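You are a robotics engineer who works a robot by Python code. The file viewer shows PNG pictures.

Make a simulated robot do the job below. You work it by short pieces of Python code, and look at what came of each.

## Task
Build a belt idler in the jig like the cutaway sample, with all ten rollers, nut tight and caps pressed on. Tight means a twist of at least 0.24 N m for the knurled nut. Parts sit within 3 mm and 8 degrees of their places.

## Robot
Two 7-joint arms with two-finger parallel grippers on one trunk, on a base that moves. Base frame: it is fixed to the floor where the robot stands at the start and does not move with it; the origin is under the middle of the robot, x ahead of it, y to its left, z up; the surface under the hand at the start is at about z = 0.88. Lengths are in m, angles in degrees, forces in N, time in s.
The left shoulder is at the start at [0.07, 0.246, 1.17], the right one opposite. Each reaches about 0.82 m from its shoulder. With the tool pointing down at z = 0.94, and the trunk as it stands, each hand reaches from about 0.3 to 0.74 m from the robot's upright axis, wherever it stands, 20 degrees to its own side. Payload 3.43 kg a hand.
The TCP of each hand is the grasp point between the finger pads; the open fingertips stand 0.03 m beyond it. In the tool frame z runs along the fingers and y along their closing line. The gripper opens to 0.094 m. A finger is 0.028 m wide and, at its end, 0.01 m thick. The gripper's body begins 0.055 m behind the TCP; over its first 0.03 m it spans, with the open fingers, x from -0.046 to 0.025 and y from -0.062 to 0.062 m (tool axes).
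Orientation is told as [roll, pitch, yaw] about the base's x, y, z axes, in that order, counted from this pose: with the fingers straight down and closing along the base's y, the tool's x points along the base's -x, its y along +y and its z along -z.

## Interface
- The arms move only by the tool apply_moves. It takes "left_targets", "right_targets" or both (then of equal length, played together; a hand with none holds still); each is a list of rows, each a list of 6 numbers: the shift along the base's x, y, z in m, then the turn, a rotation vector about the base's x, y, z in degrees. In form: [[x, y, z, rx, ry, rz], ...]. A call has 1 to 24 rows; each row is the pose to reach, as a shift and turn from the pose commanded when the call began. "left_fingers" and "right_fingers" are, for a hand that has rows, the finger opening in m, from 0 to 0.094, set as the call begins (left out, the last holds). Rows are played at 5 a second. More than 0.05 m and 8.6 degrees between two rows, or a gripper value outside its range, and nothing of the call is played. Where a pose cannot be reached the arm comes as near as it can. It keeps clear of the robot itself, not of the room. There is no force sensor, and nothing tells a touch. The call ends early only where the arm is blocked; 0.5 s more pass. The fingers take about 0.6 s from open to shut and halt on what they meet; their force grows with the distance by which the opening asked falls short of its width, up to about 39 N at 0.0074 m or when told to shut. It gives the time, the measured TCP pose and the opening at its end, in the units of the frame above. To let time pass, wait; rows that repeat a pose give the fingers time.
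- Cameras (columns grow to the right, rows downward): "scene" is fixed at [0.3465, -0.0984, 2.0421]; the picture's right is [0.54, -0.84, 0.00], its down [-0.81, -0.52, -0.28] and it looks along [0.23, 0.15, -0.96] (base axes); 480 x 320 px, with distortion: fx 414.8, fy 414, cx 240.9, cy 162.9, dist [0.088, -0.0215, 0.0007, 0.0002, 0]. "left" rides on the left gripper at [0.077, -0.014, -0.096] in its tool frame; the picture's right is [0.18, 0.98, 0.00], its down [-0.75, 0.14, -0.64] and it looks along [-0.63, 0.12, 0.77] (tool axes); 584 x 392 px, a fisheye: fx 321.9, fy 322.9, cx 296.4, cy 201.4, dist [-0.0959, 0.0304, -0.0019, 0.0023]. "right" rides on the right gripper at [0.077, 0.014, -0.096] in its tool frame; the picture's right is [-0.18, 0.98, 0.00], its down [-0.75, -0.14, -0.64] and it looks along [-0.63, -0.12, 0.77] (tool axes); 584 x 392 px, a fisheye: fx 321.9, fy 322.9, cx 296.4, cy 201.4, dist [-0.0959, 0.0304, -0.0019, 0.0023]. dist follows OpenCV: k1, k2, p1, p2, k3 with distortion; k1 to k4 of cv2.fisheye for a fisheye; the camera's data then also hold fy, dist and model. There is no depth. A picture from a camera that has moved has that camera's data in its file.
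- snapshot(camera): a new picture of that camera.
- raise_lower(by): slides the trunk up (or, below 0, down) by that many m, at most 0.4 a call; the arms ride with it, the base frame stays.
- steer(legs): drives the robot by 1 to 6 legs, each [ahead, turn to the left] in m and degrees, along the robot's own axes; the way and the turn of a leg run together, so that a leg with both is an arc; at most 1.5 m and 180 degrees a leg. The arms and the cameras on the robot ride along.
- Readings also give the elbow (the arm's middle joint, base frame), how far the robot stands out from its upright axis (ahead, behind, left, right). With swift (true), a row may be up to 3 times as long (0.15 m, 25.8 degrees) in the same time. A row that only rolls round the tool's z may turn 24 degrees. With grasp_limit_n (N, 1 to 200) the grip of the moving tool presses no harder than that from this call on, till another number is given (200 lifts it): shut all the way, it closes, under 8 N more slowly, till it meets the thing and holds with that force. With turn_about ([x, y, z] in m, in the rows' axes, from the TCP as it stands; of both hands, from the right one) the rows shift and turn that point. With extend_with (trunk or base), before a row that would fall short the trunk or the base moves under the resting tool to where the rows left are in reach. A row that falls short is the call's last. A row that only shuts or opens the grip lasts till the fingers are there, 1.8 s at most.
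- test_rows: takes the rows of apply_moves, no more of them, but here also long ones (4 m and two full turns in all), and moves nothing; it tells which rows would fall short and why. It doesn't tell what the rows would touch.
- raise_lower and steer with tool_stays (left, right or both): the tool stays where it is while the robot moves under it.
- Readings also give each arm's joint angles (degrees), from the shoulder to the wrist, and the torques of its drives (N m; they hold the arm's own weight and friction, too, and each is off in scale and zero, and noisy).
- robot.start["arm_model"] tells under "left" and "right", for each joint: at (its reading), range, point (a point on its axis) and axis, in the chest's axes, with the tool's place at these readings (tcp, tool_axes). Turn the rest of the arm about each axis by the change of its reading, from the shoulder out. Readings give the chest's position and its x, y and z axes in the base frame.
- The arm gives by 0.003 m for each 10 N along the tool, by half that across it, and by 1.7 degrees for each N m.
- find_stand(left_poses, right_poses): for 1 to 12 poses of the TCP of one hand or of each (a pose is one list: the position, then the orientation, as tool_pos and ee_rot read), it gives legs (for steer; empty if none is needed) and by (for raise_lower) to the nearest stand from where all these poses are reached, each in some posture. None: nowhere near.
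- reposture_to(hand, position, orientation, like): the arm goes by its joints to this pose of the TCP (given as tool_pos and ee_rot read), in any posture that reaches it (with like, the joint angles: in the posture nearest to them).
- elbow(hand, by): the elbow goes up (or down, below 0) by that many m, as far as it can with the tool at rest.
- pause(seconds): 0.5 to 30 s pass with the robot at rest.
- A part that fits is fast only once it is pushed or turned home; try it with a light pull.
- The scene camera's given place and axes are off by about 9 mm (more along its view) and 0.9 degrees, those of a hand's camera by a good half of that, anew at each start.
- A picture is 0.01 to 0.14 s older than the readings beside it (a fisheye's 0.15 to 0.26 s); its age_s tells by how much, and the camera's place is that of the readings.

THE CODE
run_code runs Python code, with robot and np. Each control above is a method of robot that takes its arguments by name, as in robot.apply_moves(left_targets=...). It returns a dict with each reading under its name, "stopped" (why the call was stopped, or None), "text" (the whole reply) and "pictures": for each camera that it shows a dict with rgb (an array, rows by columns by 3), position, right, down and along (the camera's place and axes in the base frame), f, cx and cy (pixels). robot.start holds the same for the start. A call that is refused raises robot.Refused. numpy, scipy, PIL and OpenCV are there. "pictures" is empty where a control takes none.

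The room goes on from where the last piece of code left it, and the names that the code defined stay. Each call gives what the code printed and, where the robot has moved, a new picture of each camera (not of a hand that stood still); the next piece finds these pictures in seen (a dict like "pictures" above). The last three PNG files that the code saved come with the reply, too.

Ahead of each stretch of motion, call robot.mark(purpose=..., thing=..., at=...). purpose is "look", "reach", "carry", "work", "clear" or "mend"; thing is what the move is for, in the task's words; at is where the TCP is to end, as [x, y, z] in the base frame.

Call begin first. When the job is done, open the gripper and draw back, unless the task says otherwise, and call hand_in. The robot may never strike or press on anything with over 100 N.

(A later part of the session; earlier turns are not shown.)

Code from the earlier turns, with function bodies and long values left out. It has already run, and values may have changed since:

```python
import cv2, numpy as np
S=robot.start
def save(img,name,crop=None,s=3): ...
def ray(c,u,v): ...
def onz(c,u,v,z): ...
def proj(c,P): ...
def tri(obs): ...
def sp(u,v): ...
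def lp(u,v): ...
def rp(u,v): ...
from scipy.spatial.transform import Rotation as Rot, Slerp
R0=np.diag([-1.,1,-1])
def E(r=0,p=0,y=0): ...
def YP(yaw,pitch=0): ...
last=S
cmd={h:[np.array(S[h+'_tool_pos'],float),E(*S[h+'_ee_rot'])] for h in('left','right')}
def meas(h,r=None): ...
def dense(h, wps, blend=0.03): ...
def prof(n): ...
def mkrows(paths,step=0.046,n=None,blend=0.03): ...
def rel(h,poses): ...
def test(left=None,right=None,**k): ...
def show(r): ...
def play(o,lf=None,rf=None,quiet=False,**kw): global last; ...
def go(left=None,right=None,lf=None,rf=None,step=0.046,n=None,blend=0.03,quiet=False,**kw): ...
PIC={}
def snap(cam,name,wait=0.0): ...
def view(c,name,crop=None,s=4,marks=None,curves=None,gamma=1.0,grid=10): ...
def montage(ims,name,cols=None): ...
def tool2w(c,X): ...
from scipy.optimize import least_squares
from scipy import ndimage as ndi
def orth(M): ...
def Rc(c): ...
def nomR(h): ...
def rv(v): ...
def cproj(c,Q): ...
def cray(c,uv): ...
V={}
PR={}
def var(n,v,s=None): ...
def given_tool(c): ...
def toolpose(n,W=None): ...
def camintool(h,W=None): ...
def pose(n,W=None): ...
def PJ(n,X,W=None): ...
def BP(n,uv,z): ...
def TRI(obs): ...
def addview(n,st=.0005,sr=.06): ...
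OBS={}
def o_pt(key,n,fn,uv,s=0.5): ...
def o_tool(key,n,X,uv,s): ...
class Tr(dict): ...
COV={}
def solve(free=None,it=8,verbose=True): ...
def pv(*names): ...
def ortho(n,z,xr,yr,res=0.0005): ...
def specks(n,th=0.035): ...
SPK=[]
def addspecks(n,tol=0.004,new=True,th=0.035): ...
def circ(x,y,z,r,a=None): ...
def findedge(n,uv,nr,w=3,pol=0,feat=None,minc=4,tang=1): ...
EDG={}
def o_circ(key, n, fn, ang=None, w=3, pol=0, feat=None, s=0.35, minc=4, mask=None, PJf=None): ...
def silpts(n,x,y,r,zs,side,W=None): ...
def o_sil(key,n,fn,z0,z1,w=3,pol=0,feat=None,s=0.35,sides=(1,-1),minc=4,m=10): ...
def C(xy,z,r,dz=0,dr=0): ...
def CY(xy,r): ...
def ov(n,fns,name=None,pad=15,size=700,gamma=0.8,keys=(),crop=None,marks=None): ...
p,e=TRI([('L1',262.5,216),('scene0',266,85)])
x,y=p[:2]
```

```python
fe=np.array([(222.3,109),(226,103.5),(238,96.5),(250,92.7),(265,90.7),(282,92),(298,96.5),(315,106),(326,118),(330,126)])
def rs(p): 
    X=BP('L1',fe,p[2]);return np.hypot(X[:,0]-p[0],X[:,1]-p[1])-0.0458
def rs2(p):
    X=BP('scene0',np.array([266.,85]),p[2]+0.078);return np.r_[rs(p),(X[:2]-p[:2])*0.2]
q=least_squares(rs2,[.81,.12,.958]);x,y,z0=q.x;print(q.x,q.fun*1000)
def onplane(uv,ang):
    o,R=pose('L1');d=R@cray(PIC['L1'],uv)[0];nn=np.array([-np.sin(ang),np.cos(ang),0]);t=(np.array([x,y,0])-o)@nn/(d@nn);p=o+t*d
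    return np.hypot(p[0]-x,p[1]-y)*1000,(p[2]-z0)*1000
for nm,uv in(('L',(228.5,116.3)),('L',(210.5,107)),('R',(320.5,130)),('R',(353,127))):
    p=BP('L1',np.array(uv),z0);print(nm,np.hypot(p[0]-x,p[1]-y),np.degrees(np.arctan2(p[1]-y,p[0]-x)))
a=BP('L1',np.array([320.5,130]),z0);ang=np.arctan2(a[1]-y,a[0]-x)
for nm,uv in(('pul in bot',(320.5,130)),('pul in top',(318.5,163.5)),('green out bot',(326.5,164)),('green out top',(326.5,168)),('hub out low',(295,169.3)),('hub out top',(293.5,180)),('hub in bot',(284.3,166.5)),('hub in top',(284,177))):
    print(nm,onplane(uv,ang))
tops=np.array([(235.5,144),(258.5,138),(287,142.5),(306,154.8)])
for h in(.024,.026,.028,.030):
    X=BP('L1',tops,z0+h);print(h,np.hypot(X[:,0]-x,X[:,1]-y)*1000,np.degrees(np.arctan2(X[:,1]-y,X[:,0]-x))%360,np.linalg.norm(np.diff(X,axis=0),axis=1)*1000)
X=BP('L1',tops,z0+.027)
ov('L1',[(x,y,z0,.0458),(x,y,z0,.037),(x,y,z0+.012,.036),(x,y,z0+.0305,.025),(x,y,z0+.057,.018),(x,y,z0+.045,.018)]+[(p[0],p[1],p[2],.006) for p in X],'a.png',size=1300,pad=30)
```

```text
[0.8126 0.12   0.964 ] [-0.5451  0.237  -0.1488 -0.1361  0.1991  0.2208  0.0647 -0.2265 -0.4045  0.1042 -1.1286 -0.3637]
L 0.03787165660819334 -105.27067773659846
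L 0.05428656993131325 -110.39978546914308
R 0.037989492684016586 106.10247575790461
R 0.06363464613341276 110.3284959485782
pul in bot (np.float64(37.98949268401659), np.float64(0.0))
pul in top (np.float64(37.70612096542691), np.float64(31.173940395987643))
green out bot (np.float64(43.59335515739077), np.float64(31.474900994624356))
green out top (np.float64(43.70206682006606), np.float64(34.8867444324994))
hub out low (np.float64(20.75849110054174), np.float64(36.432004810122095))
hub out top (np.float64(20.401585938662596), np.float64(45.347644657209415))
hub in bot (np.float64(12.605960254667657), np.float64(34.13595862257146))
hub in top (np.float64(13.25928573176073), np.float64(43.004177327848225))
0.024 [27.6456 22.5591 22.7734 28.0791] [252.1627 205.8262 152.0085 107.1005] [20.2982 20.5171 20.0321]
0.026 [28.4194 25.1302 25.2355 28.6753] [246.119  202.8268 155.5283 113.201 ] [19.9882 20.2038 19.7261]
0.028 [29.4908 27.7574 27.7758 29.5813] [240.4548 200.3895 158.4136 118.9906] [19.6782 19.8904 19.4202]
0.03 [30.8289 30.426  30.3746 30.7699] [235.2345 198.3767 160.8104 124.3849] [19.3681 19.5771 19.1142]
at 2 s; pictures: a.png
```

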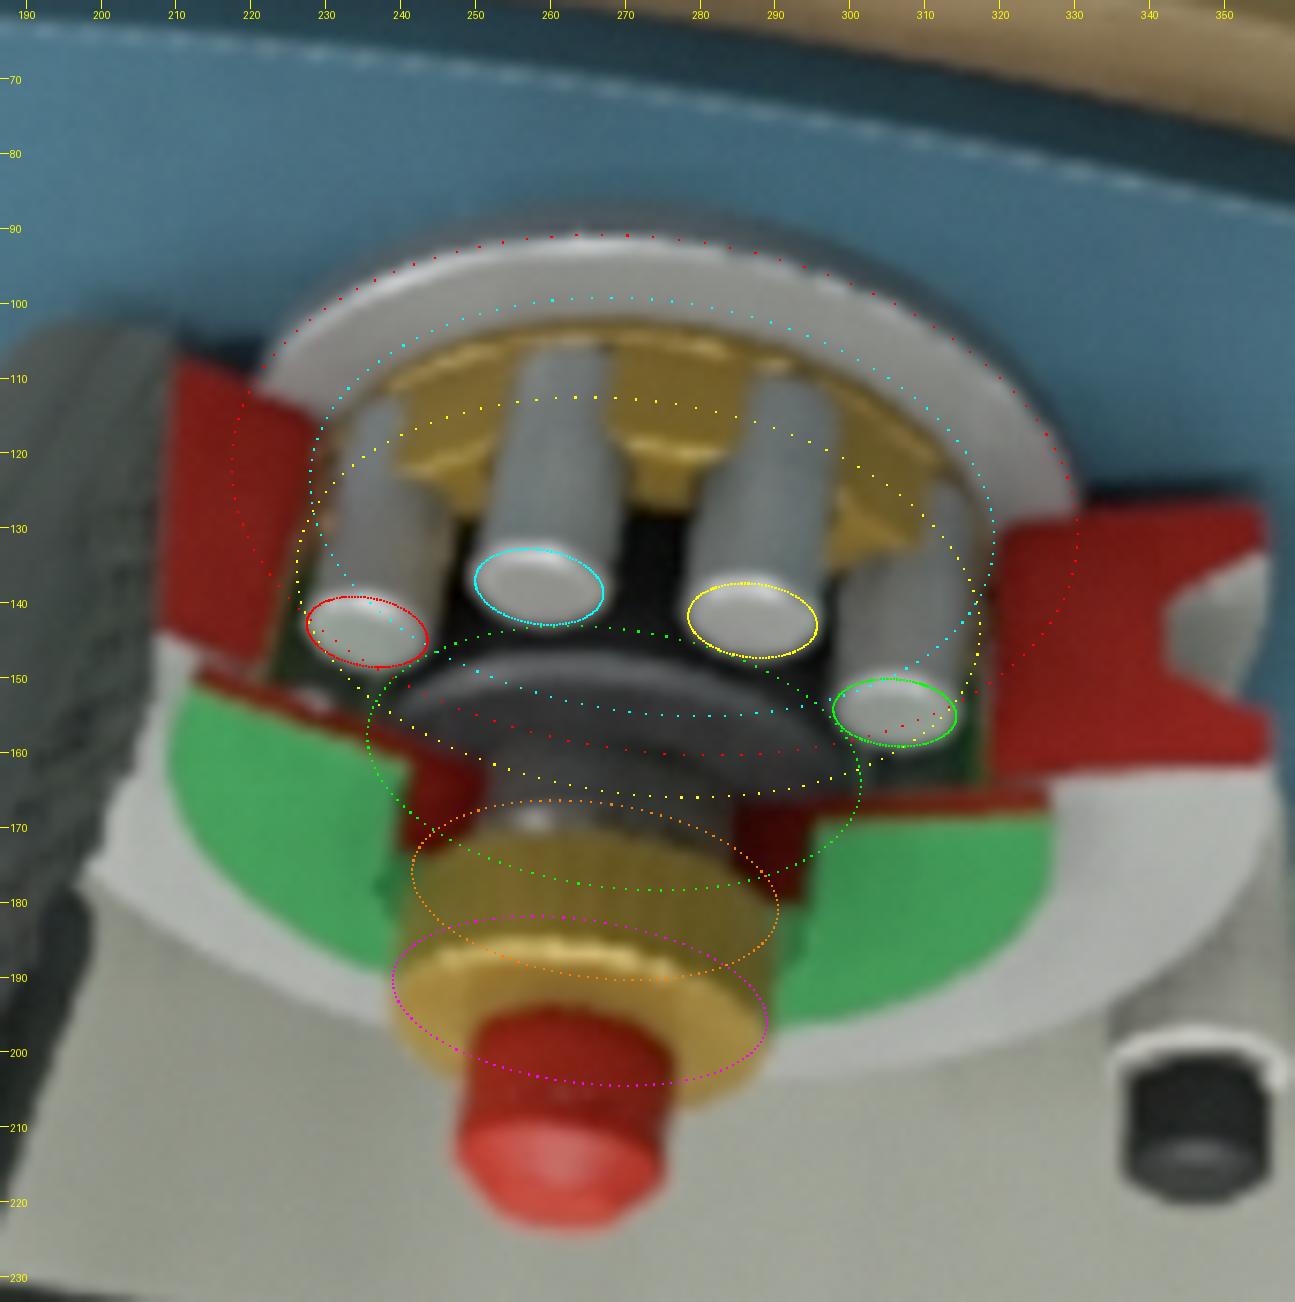

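```python
view(PIC['right0'],'a.png',(0,0,584,150),3,gamma=0.6,grid=20)
s=snap('scene','scene1')
view(s,'b.png',None,3.2,gamma=0.6,grid=20)
for z in (0.15,0.3,0.45): print(z,BP('scene0',np.array([[148,286],[190,276.5],[213,293]]),z))
print(BP('scene1',np.array([[8,131],[210,263]]),0.879))
print(robot.find_stand(right_poses=[[0.72,-0.315,0.925,0,0,-90],[0.655,-0.139,0.912,0,0,0],[0.511,0.12,0.93,0,0,0]])['text'])
print(robot.find_stand(left_poses=[[0.885,0.28,0.93,0,0,0],[0.56,0.045,0.95,0,0,0]])['text'])
```

```text
0.15 [[ 0.1239  0.2418  0.15  ]
 [ 0.2521  0.11    0.15  ]
 [ 0.2487 -0.0129  0.15  ]]
0.3 [[ 0.1408  0.2149  0.3   ]
 [ 0.2589  0.0935  0.3   ]
 [ 0.2558 -0.0197  0.3   ]]
0.45 [[ 0.1578  0.1879  0.45  ]
 [ 0.2657  0.077   0.45  ]
 [ 0.2629 -0.0265  0.45  ]]
[[0.347  0.7132 0.879 ]
 [0.343  0.0036 0.879 ]]
legs: [[0.15, 0.0]]
by: 0.0
legs: [[0.0, 14.0], [0.3092, 0.0], [0.0, -29.0]]
by: 0.0
at 2 s; pictures: scene, a.png, b.png
```

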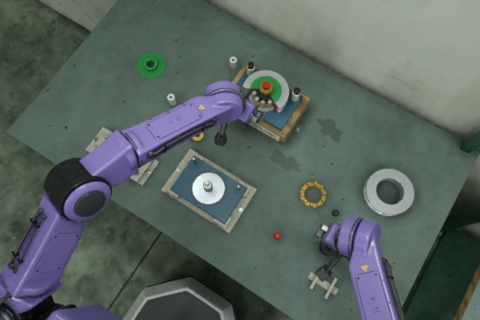

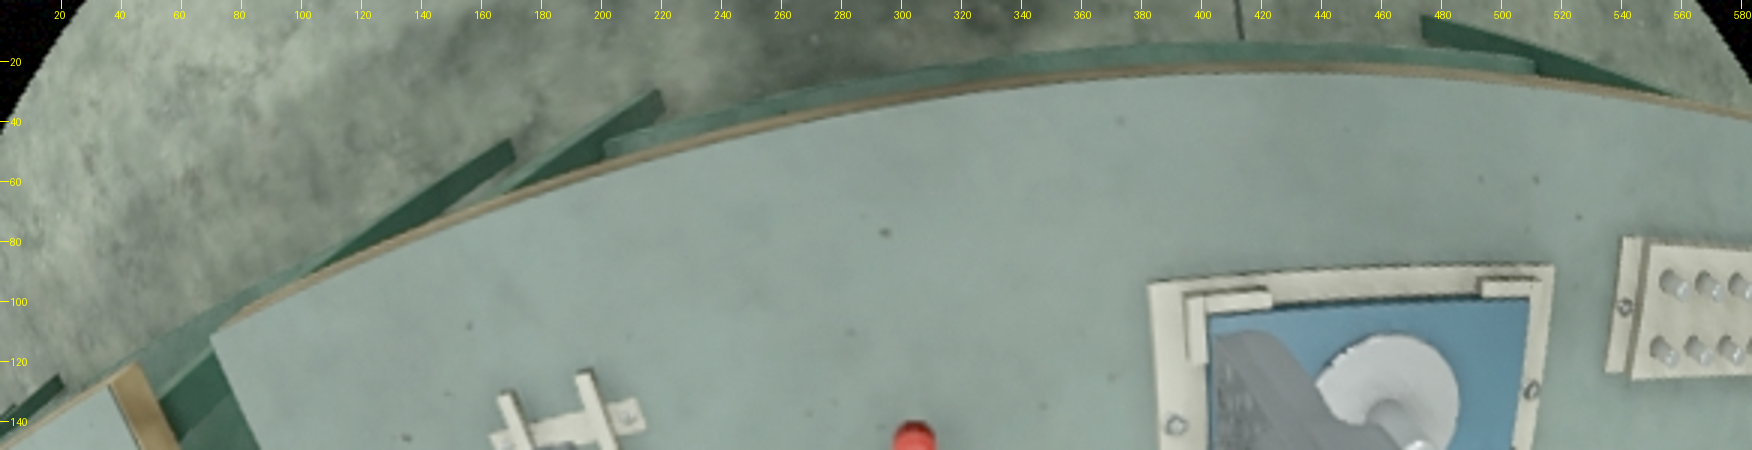

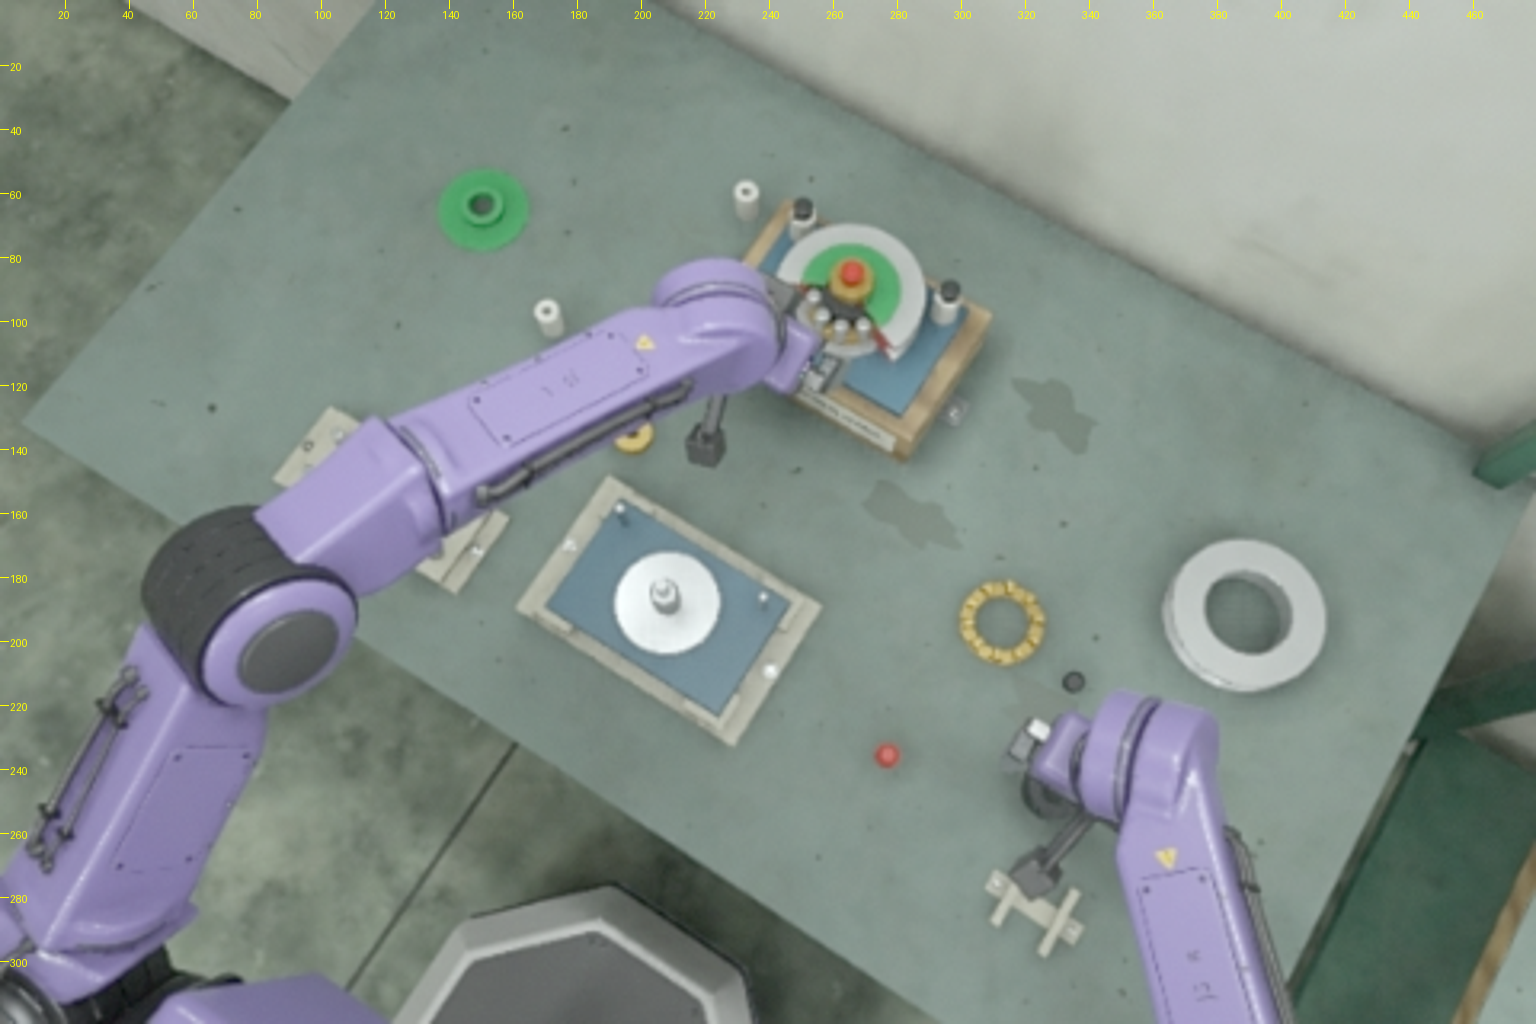

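```python
print('feet',BP('right0',np.array([[218.5,30],[220.5,37],[473.5,5.5],[473.5,11]]),0.0))
for z in(0.12,0.18,0.25): print(z,BP('right0',np.array([[201,48.5],[300,24],[410,14],[510,19.5]]),z))
# kinematic model
AM=S['arm_model']
def fk(h,q):
    m=AM[h];R=np.eye(3);t=np.zeros(3);pts=[]
    for i in range(7):
        p=np.array(m['point'][i]);a=np.array(m['axis'][i]);a=a/np.linalg.norm(a);Ri=rv(a*np.radians(q[i]-m['at'][i]))
        pts.append(R@p+t);t=R@(p-Ri@p)+t;R=R@Ri
    return R@np.array(m['tcp'])+t,R@orth(np.array(m['tool_axes']).T),np.array(pts)
for h in('left','right'):
    p,R,pts=fk(h,last[h+'_joint angles']);print(h,p+last['chest position'],meas(h)[0])
    for e in(2,15,25,35):
        q=list(last[h+'_joint angles']);q[3]=e;pts=fk(h,q)[2];print(' elbow',e,np.linalg.norm(pts[5]-pts[1]))
# pulley
var('pul',[.775,-.313]);var('pul_z',.910);var('pul_r',.064);var('pul_b',.038)
for rep in range(3):
    for n in('scene0','left0','R1','right0'):
        a0=np.degrees(np.arctan2(*(V['pul']-pose(n)[0][:2])[::-1]))
        lim={'R1':272,'right0':280}.get(n,999);mk=lambda u,v:v<lim+(6 if n=='R1' and u<280 else 0)
        o_circ('pul_b',n,C('pul','pul_z','pul_b'),w=3 if rep<2 else 1.5,pol=1,mask=mk,s=.5)
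        if n in('scene0','left0'): o_circ('pul_t',n,C('pul','pul_z','pul_r'),a0+np.arange(-85,86,6),w=3 if rep<2 else 1.5,pol=-1,s=.5)
        if n in('R1','right0'): o_circ('pul_bot',n,C('pul','zt','pul_r'),a0+180+np.arange(-70,71,6),w=3 if rep<2 else 1.5,pol=-1,s=.5)
    solve(['pul','pul_z','pul_r','pul_b'],verbose=False)
pv('pul','pul_z','pul_r','pul_b')
montage([ov(n,[C('pul','pul_z','pul_r'),C('pul','pul_z','pul_b'),C('pul','zt','pul_r')],size=600,gamma=.9,keys=['pul']) for n in('R1','right0','left0','scene0')],'a.png',2)
```

```text
feet [[ 0.3894 -0.4247  0.    ]
 [ 0.4221 -0.4244  0.    ]
 [ 0.3908  0.6637  0.    ]
 [ 0.4173  0.6616  0.    ]]
0.12 [[ 0.431  -0.4766  0.12  ]
 [ 0.4267 -0.101   0.12  ]
 [ 0.426   0.3084  0.12  ]
 [ 0.4248  0.7861  0.12  ]]
0.18 [[ 0.4229 -0.4559  0.18  ]
 [ 0.4189 -0.0999  0.18  ]
 [ 0.4183  0.2883  0.18  ]
 [ 0.4171  0.7412  0.18  ]]
0.25 [[ 0.4136 -0.4318  0.25  ]
 [ 0.4098 -0.0985  0.25  ]
 [ 0.4092  0.2649  0.25  ]
 [ 0.4081  0.6888  0.25  ]]
left [0.7152 0.1329 1.062 ] [0.7146 0.1331 1.0609]
 elbow 2 0.6249304484892441
 elbow 15 0.6264221243920884
 elbow 25 0.6221145988328965
 elbow 35 0.6130972216450336
right [ 0.536  -0.2455  1.0401] [ 0.5361 -0.2447  1.0389]
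 elbow 2 0.6248533005886366
 elbow 15 0.6263413625705396
 elbow 25 0.6220318356174298
 elbow 35 0.6130131529185038
pul [ 775.71 -312.97] +- [0.26 0.21]
pul_z [907.93] +- [0.34]
pul_r [63.4] +- [0.21]
pul_b [37.] +- [0.25]
at 2 s; pictures: a.png
```

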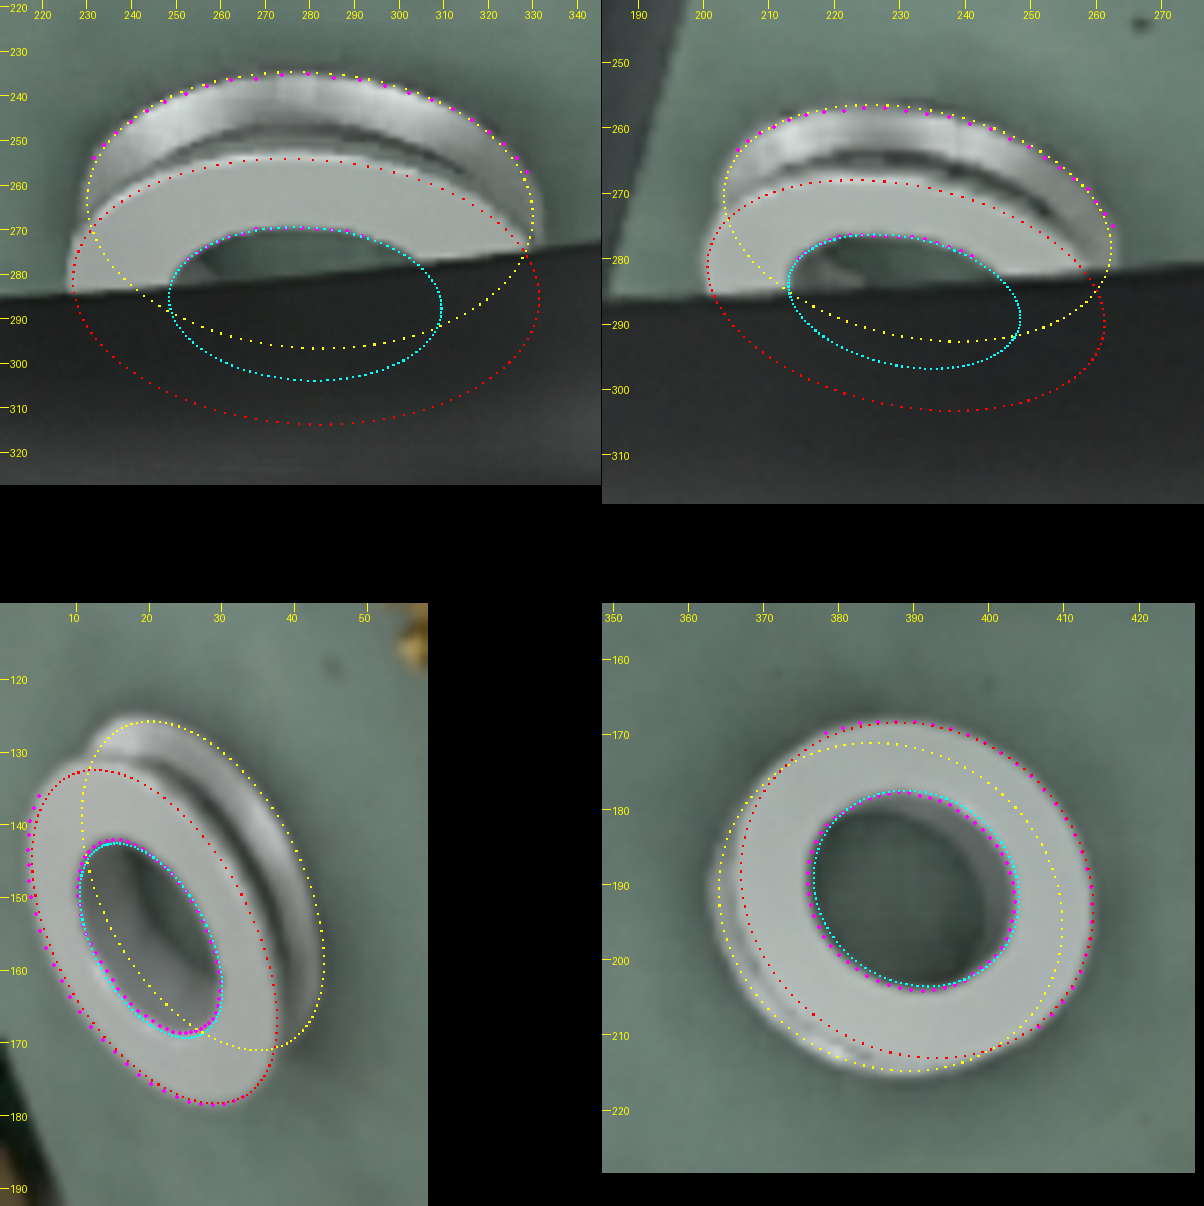

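```python
kw=dict(left=[((0.36,0.335,1.04),YP(0))],right=[((0.535,-0.139,1.0),YP(-10))])
r=test(**kw)
if 'every row' in r['text']:
    robot.mark(purpose='reach',thing='roller cage',at=[0.645,-0.139,1.0])
    go(lf=0.022,**kw)
    snap('left','L2',0.5);snap('right','R2')
    before={h:meas(h) for h in cmd}
    last=robot.steer(legs=[[0.11,0]]);print(last['text'])
    snap('left','L3',0.5);snap('right','R3')
```

```text
11 rows: every row is in reach
left [0.3602 0.3368 1.0398] [0.1, -0.2, -0.2] gap 0.022 err [ 0.2  1.8 -0.2] J [170.8, 91.0, 21.3, 132.3, -39.6, -123.8, 85.6]
right [ 0.5361 -0.1394  0.9997] [0.0, 0.1, -10.0] gap 0.094 err [ 1.1 -0.4 -0.3] J [118.1, 30.2, 56.4, 91.6, 89.6, 86.1, -144.7]
t 5.9 stopped None chest [-0.0006, -0.0002, 1.1703]
clock: 7.2
left_tool_pos: [0.4687, 0.3351, 1.0423]
left_ee_rot: [0.1, -0.2, -0.2]
left_finger_gap: 0.022
left_joint angles: [170.7, 90.9, 21.3, 132.3, -39.5, -123.8, 85.6]
left_joint torques: [9.45, -8.57, 6.85, -0.74, 0.2, 0.1, 0.27]
left_elbow: [0.2093, 0.5342, 1.1729]
right_tool_pos: [0.6438, -0.1412, 1.0015]
right_ee_rot: [0.1, 0.0, -10.0]
right_finger_gap: 0.094
right_joint angles: [118.1, 30.2, 56.4, 91.7, 89.7, 86.1, -144.7]
right_joint torques: [15.81, 0.99, 7.68, -3.19, 0.02, -0.02, -0.03]
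right_elbow: [0.4202, -0.3716, 1.2816]
trunk travel left (down, up): [-0.75, 0.09]
robot x, y, heading: [0.1105, 0.0003, 0.1]
stands out: [0.588, 0.272, 0.604, 0.45]
chest position: [0.1075, 0.0002, 1.1699]
chest axes: [[1.0, 0.0, 0.0026], [0.0, 1.0, -0.0001], [-0.0026, 0.0001, 1.0]]
at 7 s; pictures: scene, right, left
```

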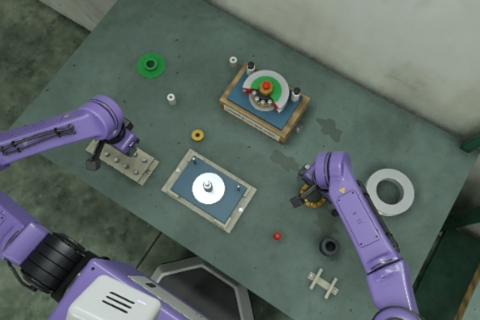

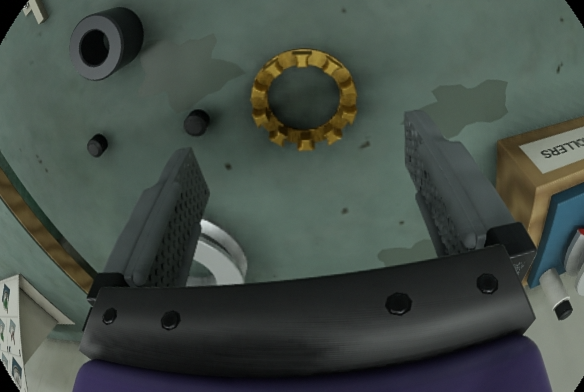

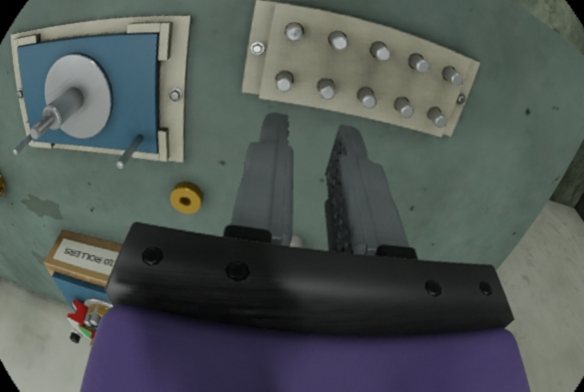

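```python
for a,b in(('L2','L3'),('R2','R3')):
    print(PIC[b]['position']-PIC[a]['position'],Rot.from_matrix(Rc(PIC[b])@Rc(PIC[a]).T).as_rotvec(degrees=True),PIC[b]['tcp'][0]-PIC[a]['tcp'][0])
for h in cmd: cmd[h][0]=cmd[h][0]+np.array([0.109,0,0])
for n in('L2','R2'): addview(n,.0007,.08);addspecks(n,0.004)
for n in('L3','R3'): addview(n,.002,.15);addspecks(n,0.005)
addspecks('scene1',0.004)
solve()
for n in('L2','L3'): o_circ('fl',n,C('sh','fl_z','fl_r'),w=3,pol=-1)
for n in('R2','R3'):
    if n=='R2': continue
    o_circ('race_b',n,C('race','race_z','race_b'),w=2,pol=1)
    a0=np.degrees(np.arctan2(*(V['race']-pose(n)[0][:2])[::-1]))
    o_circ('race_t',n,C('race','race_z','race_r',dz=-.0005),a0+np.arange(-85,86,6),w=2,pol=1)
    o_circ('race_bot',n,C('race','zt','race_r',dz=.0005),a0+180+np.arange(-70,71,6),w=2,pol=1)
solve();pv('he_left','he_right','zt','sh','fl_z','fl_r','race','race_z',*['v_'+n for n in('left0','L1','L2','L3','right0','R1','R2','R3')])
for n in PIC:
    c=PIC[n]
    if c['cam']!='scene': print(n,(c['tcp'][0]-given_tool(c)[0])*1000)
var('cg',[.656,-.139])
ov('R3',[C('cg','zt',.0365),C('cg','zt',.026),C('cg','zt',.0365,dz=.014)],'a.png',size=1100)
ov('L3',[C('sh','fl_z','fl_r'),C('sh','sh_z',.006),C('sh','fl_z',.012),C('sh','fl_z',.012,dz=.043)],'b.png',size=900,keys=['fl'])
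```

```text
[ 0.1086 -0.0012  0.0023] [ 0.088   0.0466 -0.0913] [ 0.1085 -0.0017  0.0025]
[0.1075 0.     0.0013] [-0.0091 -0.1859  0.0388] [ 0.1077 -0.0018  0.0018]
L2 specks 15 matched 1
R2 specks 24 matched 12
L3 specks 20 matched 11
R3 specks 16 matched 11
scene1 specks 32 matched 20
cost 203.2 N 291 bad [(('sp21', 'scene0'), 2.9), (('sp28', 'scene0'), 4.2), (('sp74', 'scene1'), 1.8), (('sp21', 'scene1'), 1.9)]
cost 253.2 N 291 bad [(('sp21', 'scene0'), 2.8), (('sp28', 'scene0'), 4.1), (('sp67', 'R3'), 1.9), (('sp74', 'scene1'), 2.2), (('sp21', 'scene1'), 1.8)]
he_left [-3.13 -5.71 -2.62] [-0.66  0.23 -0.15] +- [0.29 0.25 0.37] [0.09 0.07 0.06]
he_right [-6.04 -1.31  6.3 ] [ 0.41 -0.34 -0.13] +- [0.26 0.24 0.33] [0.08 0.07 0.06]
zt [877.75] +- [0.54]
sh [510.55 121.08] +- [0.42 0.34]
fl_z [899.38] +- [0.56]
fl_r [45.92] +- [0.09]
race [ 551.23 -245.53] +- [0.46 0.44]
race_z [908.6] +- [0.55]
v_left0 [0.28 0.43 0.66] [ 0.03 -0.04  0.05] +- [0.4  0.39 0.4 ] [0.05 0.05 0.04]
v_L1 [-0.75  0.54 -1.19] [ 0.07  0.07 -0.02] +- [0.41 0.43 0.36] [0.05 0.06 0.05]
v_L2 [ 0.82 -1.46  1.29] [-0.09 -0.07 -0.02] +- [0.49 0.5  0.48] [0.07 0.07 0.06]
v_L3 [ 3.71  1.15 -1.97] [-0.11  0.03  0.08] +- [0.5  0.55 0.43] [0.08 0.11 0.06]
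v_right0 [ 0.27 -0.06  0.44] [ 0.01 -0.04 -0.01] +- [0.36 0.4  0.39] [0.05 0.05 0.04]
v_R1 [-0.87  0.03 -0.74] [0.03 0.07 0.03] +- [0.35 0.38 0.34] [0.05 0.05 0.04]
v_R2 [ 0.4  -0.59  0.7 ] [-0.03 -0.02 -0.03] +- [0.38 0.38 0.36] [0.06 0.07 0.05]
v_R3 [ 3.82  0.62 -1.38] [-0.17 -0.06 -0.05] +- [0.47 0.41 0.41] [0.08 0.1  0.06]
right0 [-1.7641 -0.5598 -0.272 ]
left0 [-0.0524 -0.9957 -1.6467]
L1 [ 0.1564 -1.6862 -0.957 ]
R1 [-0.9016 -1.219  -1.7278]
L2 [ 0.6112 -0.2128 -0.8683]
R2 [-0.5547 -1.146   0.1068]
L3 [ 0.5665 -0.7371 -0.6273]
R3 [-0.6842 -2.9805  0.364 ]
at 7 s; pictures: a.png, b.png
```

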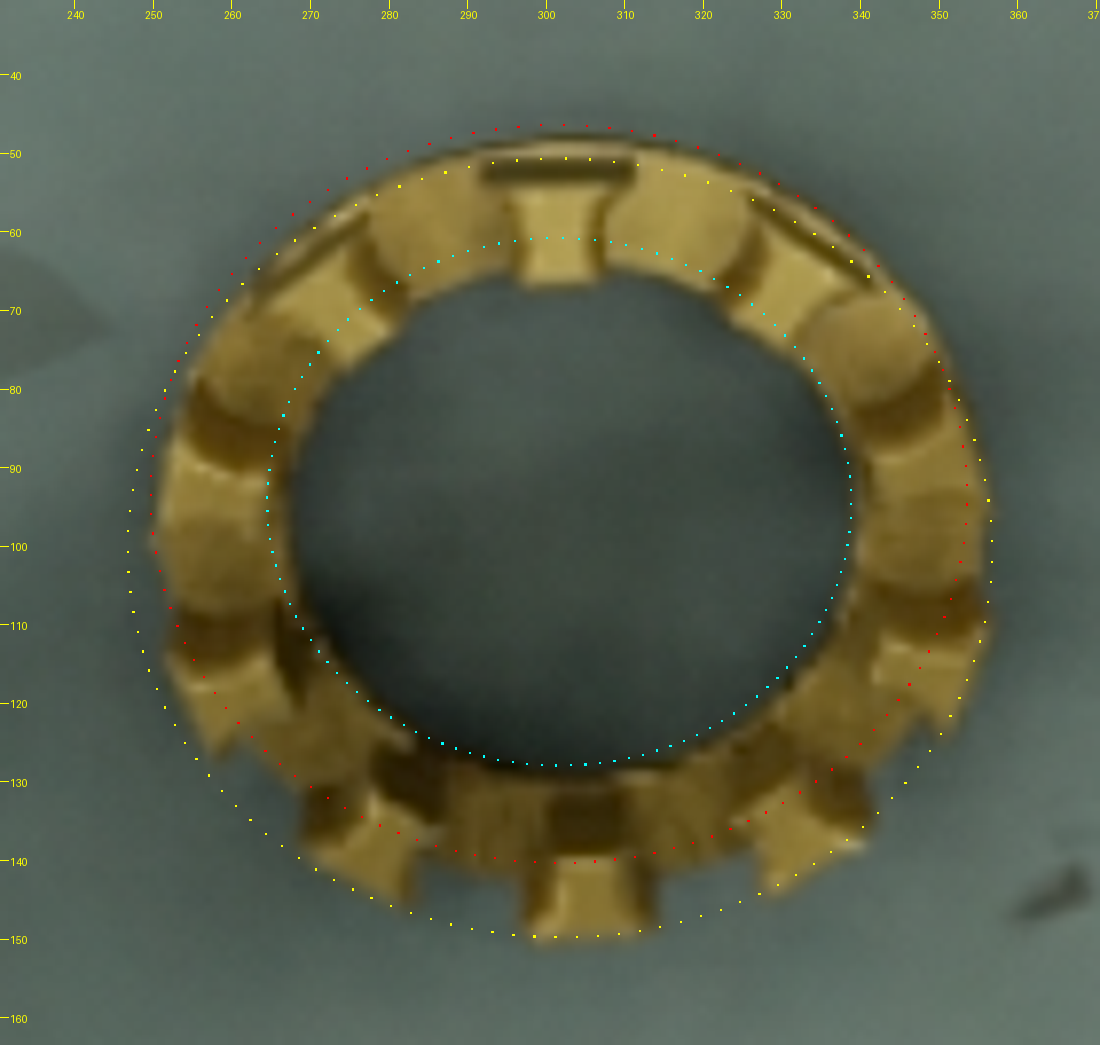

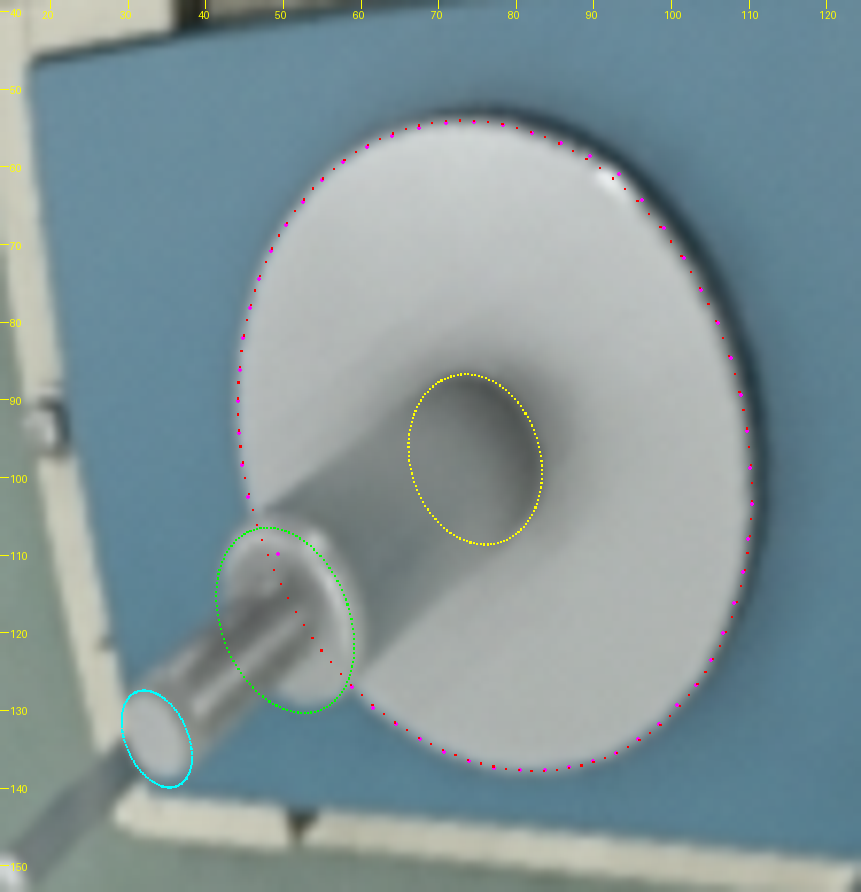

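```python
for n,c_ in dict(left0=((0.5001,0.2783,1.2365),YP(0)),L1=((0.715,0.135,1.06),YP(0,-25)),L2=((0.36,0.335,1.04),YP(0)),L3=((0.469,0.335,1.04),YP(0)),right0=((0.3459,-0.0918,1.1855),E(-.1,0,-.1)),R1=((0.535,-0.243,1.04),YP(0)),R2=((0.535,-0.139,1.0),YP(-10)),R3=((0.644,-0.139,1.0),YP(-10))).items():
    PIC[n]['cmd']=(np.array(c_[0]),c_[1])
    if n[-1]!='3': PR['v_'+n]=(np.zeros(6),np.r_[[.001]*3,[np.radians(.1)]*3])
    else: PR['v_'+n]=(np.r_[.003,0,0,0,0,0],np.r_[.002,.0015,.0012,[np.radians(.12)]*3])
_snap=snap
def snap(cam,name,wait=0.0):
    c=_snap(cam,name,wait)
    if cam!='scene': c['cmd']=(cmd[cam][0].copy(),cmd[cam][1])
    return c
def toolw(n):
    p,R=toolpose(n);return p,Rot.from_matrix(R@R0)
def cmderr(*ns):
    for n in ns:
        p,q=toolw(n);print(n,'true-cmd',((p-PIC[n]['cmd'][0])*1000).round(2),(q*PIC[n]['cmd'][1].inv()).as_rotvec(degrees=True).round(2),'+-',(COV['v_'+n][:3]*1000).round(2),'true-read',(V['v_'+n][:3]*1000).round(2),np.degrees(V['v_'+n][3:]).round(2))
var('cg',[.6575,-.138]);var('cg_ro',.036);var('cg_ri',.026)
yel=lambda im:(im[...,0]-im[...,2])
for rep in range(2):
  for n in('R3','R2','right0'):
    a0=np.degrees(np.arctan2(*(V['cg']-pose(n)[0][:2])[::-1]))
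    o_circ('cg_o',n,C('cg','zt','cg_ro',dz=.0003),a0+180+np.arange(-75,76,5),w=3,pol=-1,feat=yel,s=.5)
    o_circ('cg_i',n,C('cg','zt','cg_ri',dz=.0003),a0+np.arange(-75,76,5),w=3,pol=1,feat=yel,s=.5)
  solve()
pv('he_left','he_right','zt','cg','cg_ro','cg_ri','sh','fl_z')
cmderr('left0','L1','L2','L3','right0','R1','R2','R3')
montage([ov(n,[C('cg','zt','cg_ro'),C('cg','zt','cg_ri')],size=800,keys=['cg']) for n in('R3','R2')],'a.png')
for z in (.009,.011,.013):
    X=BP('R3',np.array([(302.3,67),(302,53.8),(306,139.5),(306.3,150)]),V['zt'][0]+z)[:,:2]-V['cg'];print(z,np.hypot(*X.T)*1000,np.degrees(np.arctan2(X[:,1],X[:,0])))
```

```text
cost 262.5 N 295 bad [(('sp21', 'scene0'), 2.8), (('sp28', 'scene0'), 4.0), (('sp74', 'scene1'), 2.4), (('sp21', 'scene1'), 1.8)]
cost 262.5 N 295 bad [(('sp21', 'scene0'), 2.8), (('sp28', 'scene0'), 4.0), (('sp74', 'scene1'), 2.4), (('sp21', 'scene1'), 1.8)]
he_left [-3.45 -5.56 -2.62] [-0.54  0.19 -0.15] +- [0.32 0.29 0.4 ] [0.11 0.09 0.08]
he_right [-6.13 -1.34  6.31] [ 0.44 -0.33 -0.14] +- [0.28 0.27 0.35] [0.09 0.09 0.08]
zt [877.79] +- [0.71]
cg [ 657.44 -138.22] +- [0.75 0.57]
cg_ro [36.82] +- [0.18]
cg_ri [25.17] +- [0.18]
sh [510.34 121.17] +- [0.54 0.48]
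fl_z [899.69] +- [0.7]
left0 true-cmd [0.72 1.46 2.64] [ 0.03 -0.01  0.03] +- [0.64 0.62 0.63] true-read [0.67 0.47 1.  ] [ 0.08 -0.04  0.06]
L1 true-cmd [-1.82  0.7   0.59] [0.09 0.06 0.05] +- [0.67 0.76 0.53] true-read [-1.26  0.91 -1.26] [ 0.08  0.07 -0.04]
L2 true-cmd [0.52 0.54 2.54] [ 0.06 -0.17 -0.07] +- [0.67 0.68 0.62] true-read [ 0.93 -1.47  1.87] [-0.06 -0.07 -0.01]
L3 true-cmd [2.97 1.97 1.36] [ 0.13 -0.01 -0.08] +- [0.63 0.67 0.52] true-read [ 3.84  1.14 -1.56] [-0.07  0.04  0.07]
right0 true-cmd [1.94 0.44 0.9 ] [ 0.12 -0.11 -0.02] +- [0.58 0.64 0.61] true-read [ 0.18 -0.12  0.62] [ 0.04 -0.06 -0.03]
R1 true-cmd [ 1.01 -0.42 -0.22] [ 0.11  0.06 -0.14] +- [0.57 0.63 0.51] true-read [-1.    0.06 -0.85] [0.07 0.08 0.05]
R2 true-cmd [1.8  0.18 0.24] [-0.07  0.03 -0.02] +- [0.55 0.53 0.49] true-read [ 0.15 -0.57  0.65] [-0.02  0.01 -0.01]
R3 true-cmd [ 4.07  1.39 -0.35] [-0.18 -0.15  0.  ] +- [0.62 0.55 0.51] true-read [ 3.58  0.61 -1.49] [-0.12  0.01 -0.03]
0.009 [25.4928 34.7669 29.2545 38.0351] [161.7779 161.5177 -16.8579 -17.2127]
0.011 [26.0451 35.2275 28.1612 36.8549] [161.7724 161.5196 -16.8139 -17.1868]
0.013 [26.5974 35.6881 27.068  35.6747] [161.7672 161.5215 -16.7663 -17.1592]
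at 7 s; pictures: a.png
```

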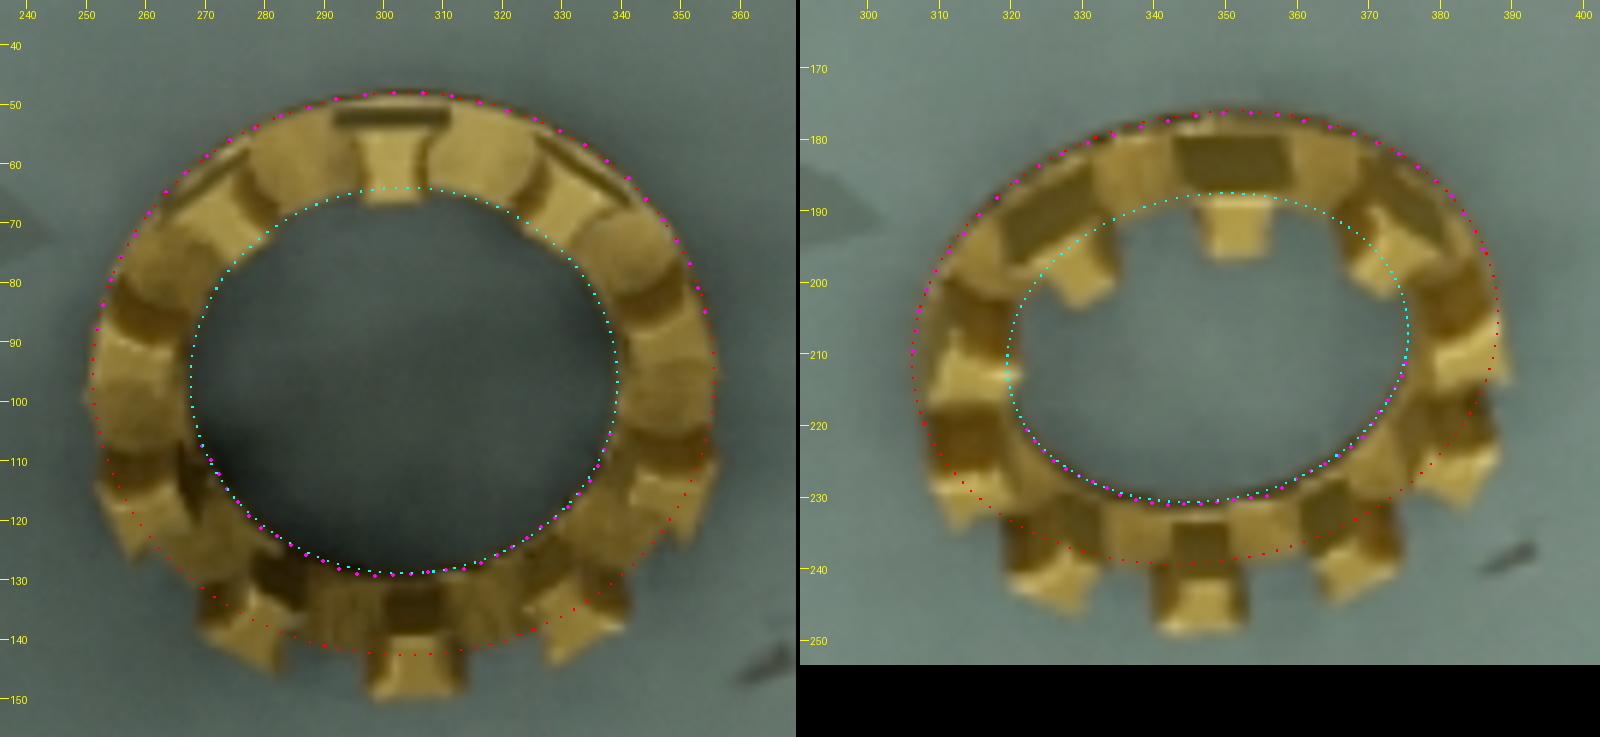

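```python
offs={'left':np.zeros(3),'right':np.zeros(3)}
def setoff(n):
    h=PIC[n]['cam'];offs[h]=toolw(n)[0]-PIC[n]['cmd'][0];print(h,'offset',(offs[h]*1000).round(2))
def Wp(h,p,q=None): return (np.array(p,float)-offs[h],q)
def reg(n,tol=0.003,st=.0012,new=True):
    # prior from the commanded pose and the last known offset, blended with the reading
    c=PIC[n];h=c['cam'];p,R=given_tool(c)
    m=c['cmd'][0]+offs[h]-p
    var('v_'+n,np.r_[0.6*m+0.4*RD,0,0,0],np.r_[[st]*3,[np.radians(.1)]*3])
    addspecks(n,tol,new)
RD=np.array([.0035,.0008,-.001])
setoff('R3');setoff('L3')
def grip(h,w,rows=1,**kw):
    return play({h:[tuple(cmd[h])]*rows},**{h[0]+'f':w},**kw)
zt=V['zt'][0];x,y=V['cg']
robot.mark(purpose='reach',thing='roller cage',at=[x,y,zt+.0345])
go(right=[Wp('right',(x,y,zt+.062),YP(0.3)),Wp('right',(x,y,zt+.0345))],rf=0.086,step=0.03)
snap('right','R4',0.4);reg('R4')
def fitcage(n,xy='cg',z='zt',mask=None,w=3):
    a0=np.degrees(np.arctan2(*(V[xy]-pose(n)[0][:2])[::-1]))
    o_circ(xy+'_o',n,C(xy,z,'cg_ro',dz=.0003),a0+180+np.arange(-60,61,5),w=w,pol=-1,feat=yel,s=.5,mask=mask)
    o_circ(xy+'_i',n,C(xy,z,'cg_ri',dz=.0003),a0+np.arange(-70,71,5),w=w,pol=1,feat=yel,s=.5,mask=mask)
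fitcage('R4',w=5);solve();fitcage('R4');solve();cmderr('R3','R4');pv('cg','zt','cg_ro','cg_ri');print(toolw('R4')[0])
ov('R4',[C('cg','zt','cg_ro'),C('cg','zt','cg_ri')],'a.png',size=1000,keys=['cg'],pad=40)
```

```text
right offset [ 4.07  1.39 -0.35]
left offset [2.97 1.97 1.36]
left [0.4732 0.3345 1.0402] [0.1, -0.1, -0.2] gap 0.022 err [ 4.2 -0.5  0.2] J [170.7, 90.9, 21.3, 132.3, -39.5, -123.7, 85.6]
right [ 0.6561 -0.1413  0.9125] [-0.1, 0.2, 0.2] gap 0.0861 err [ 2.7249 -1.6858 -0.144 ] J [107.8, 27.8, 54.6, 87.5, 87.0, 77.0, -151.2]
t 8.5 stopped None chest [0.1106, 0.0005, 1.169]
R4 specks 7 matched 1
cost 278.1 N 311 bad [(('sp21', 'scene0'), 2.9), (('sp28', 'scene0'), 4.0), (('sp74', 'scene1'), 2.5), (('sp21', 'scene1'), 1.9)]
cost 279.7 N 311 bad [(('sp21', 'scene0'), 2.9), (('sp28', 'scene0'), 4.0), (('sp74', 'scene1'), 2.5), (('sp21', 'scene1'), 1.9)]
R3 true-cmd [ 4.69  1.29 -0.8 ] [-0.19 -0.14  0.01] +- [0.56 0.5  0.47] true-read [ 4.21  0.51 -1.94] [-0.13  0.02 -0.03]
R4 true-cmd [3.47 0.83 1.18] [-0.11  0.16 -0.18] +- [0.55 0.51 0.54] true-read [-0.83  1.27  2.5 ] [ 0.03  0.01 -0.01]
cg [ 658.19 -138.37] +- [0.67 0.52]
zt [877.11] +- [0.66]
cg_ro [36.92] +- [0.15]
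cg_ri [25.13] +- [0.14]
[ 0.6568 -0.1388  0.9138]
at 9 s; pictures: scene, right, a.png
```

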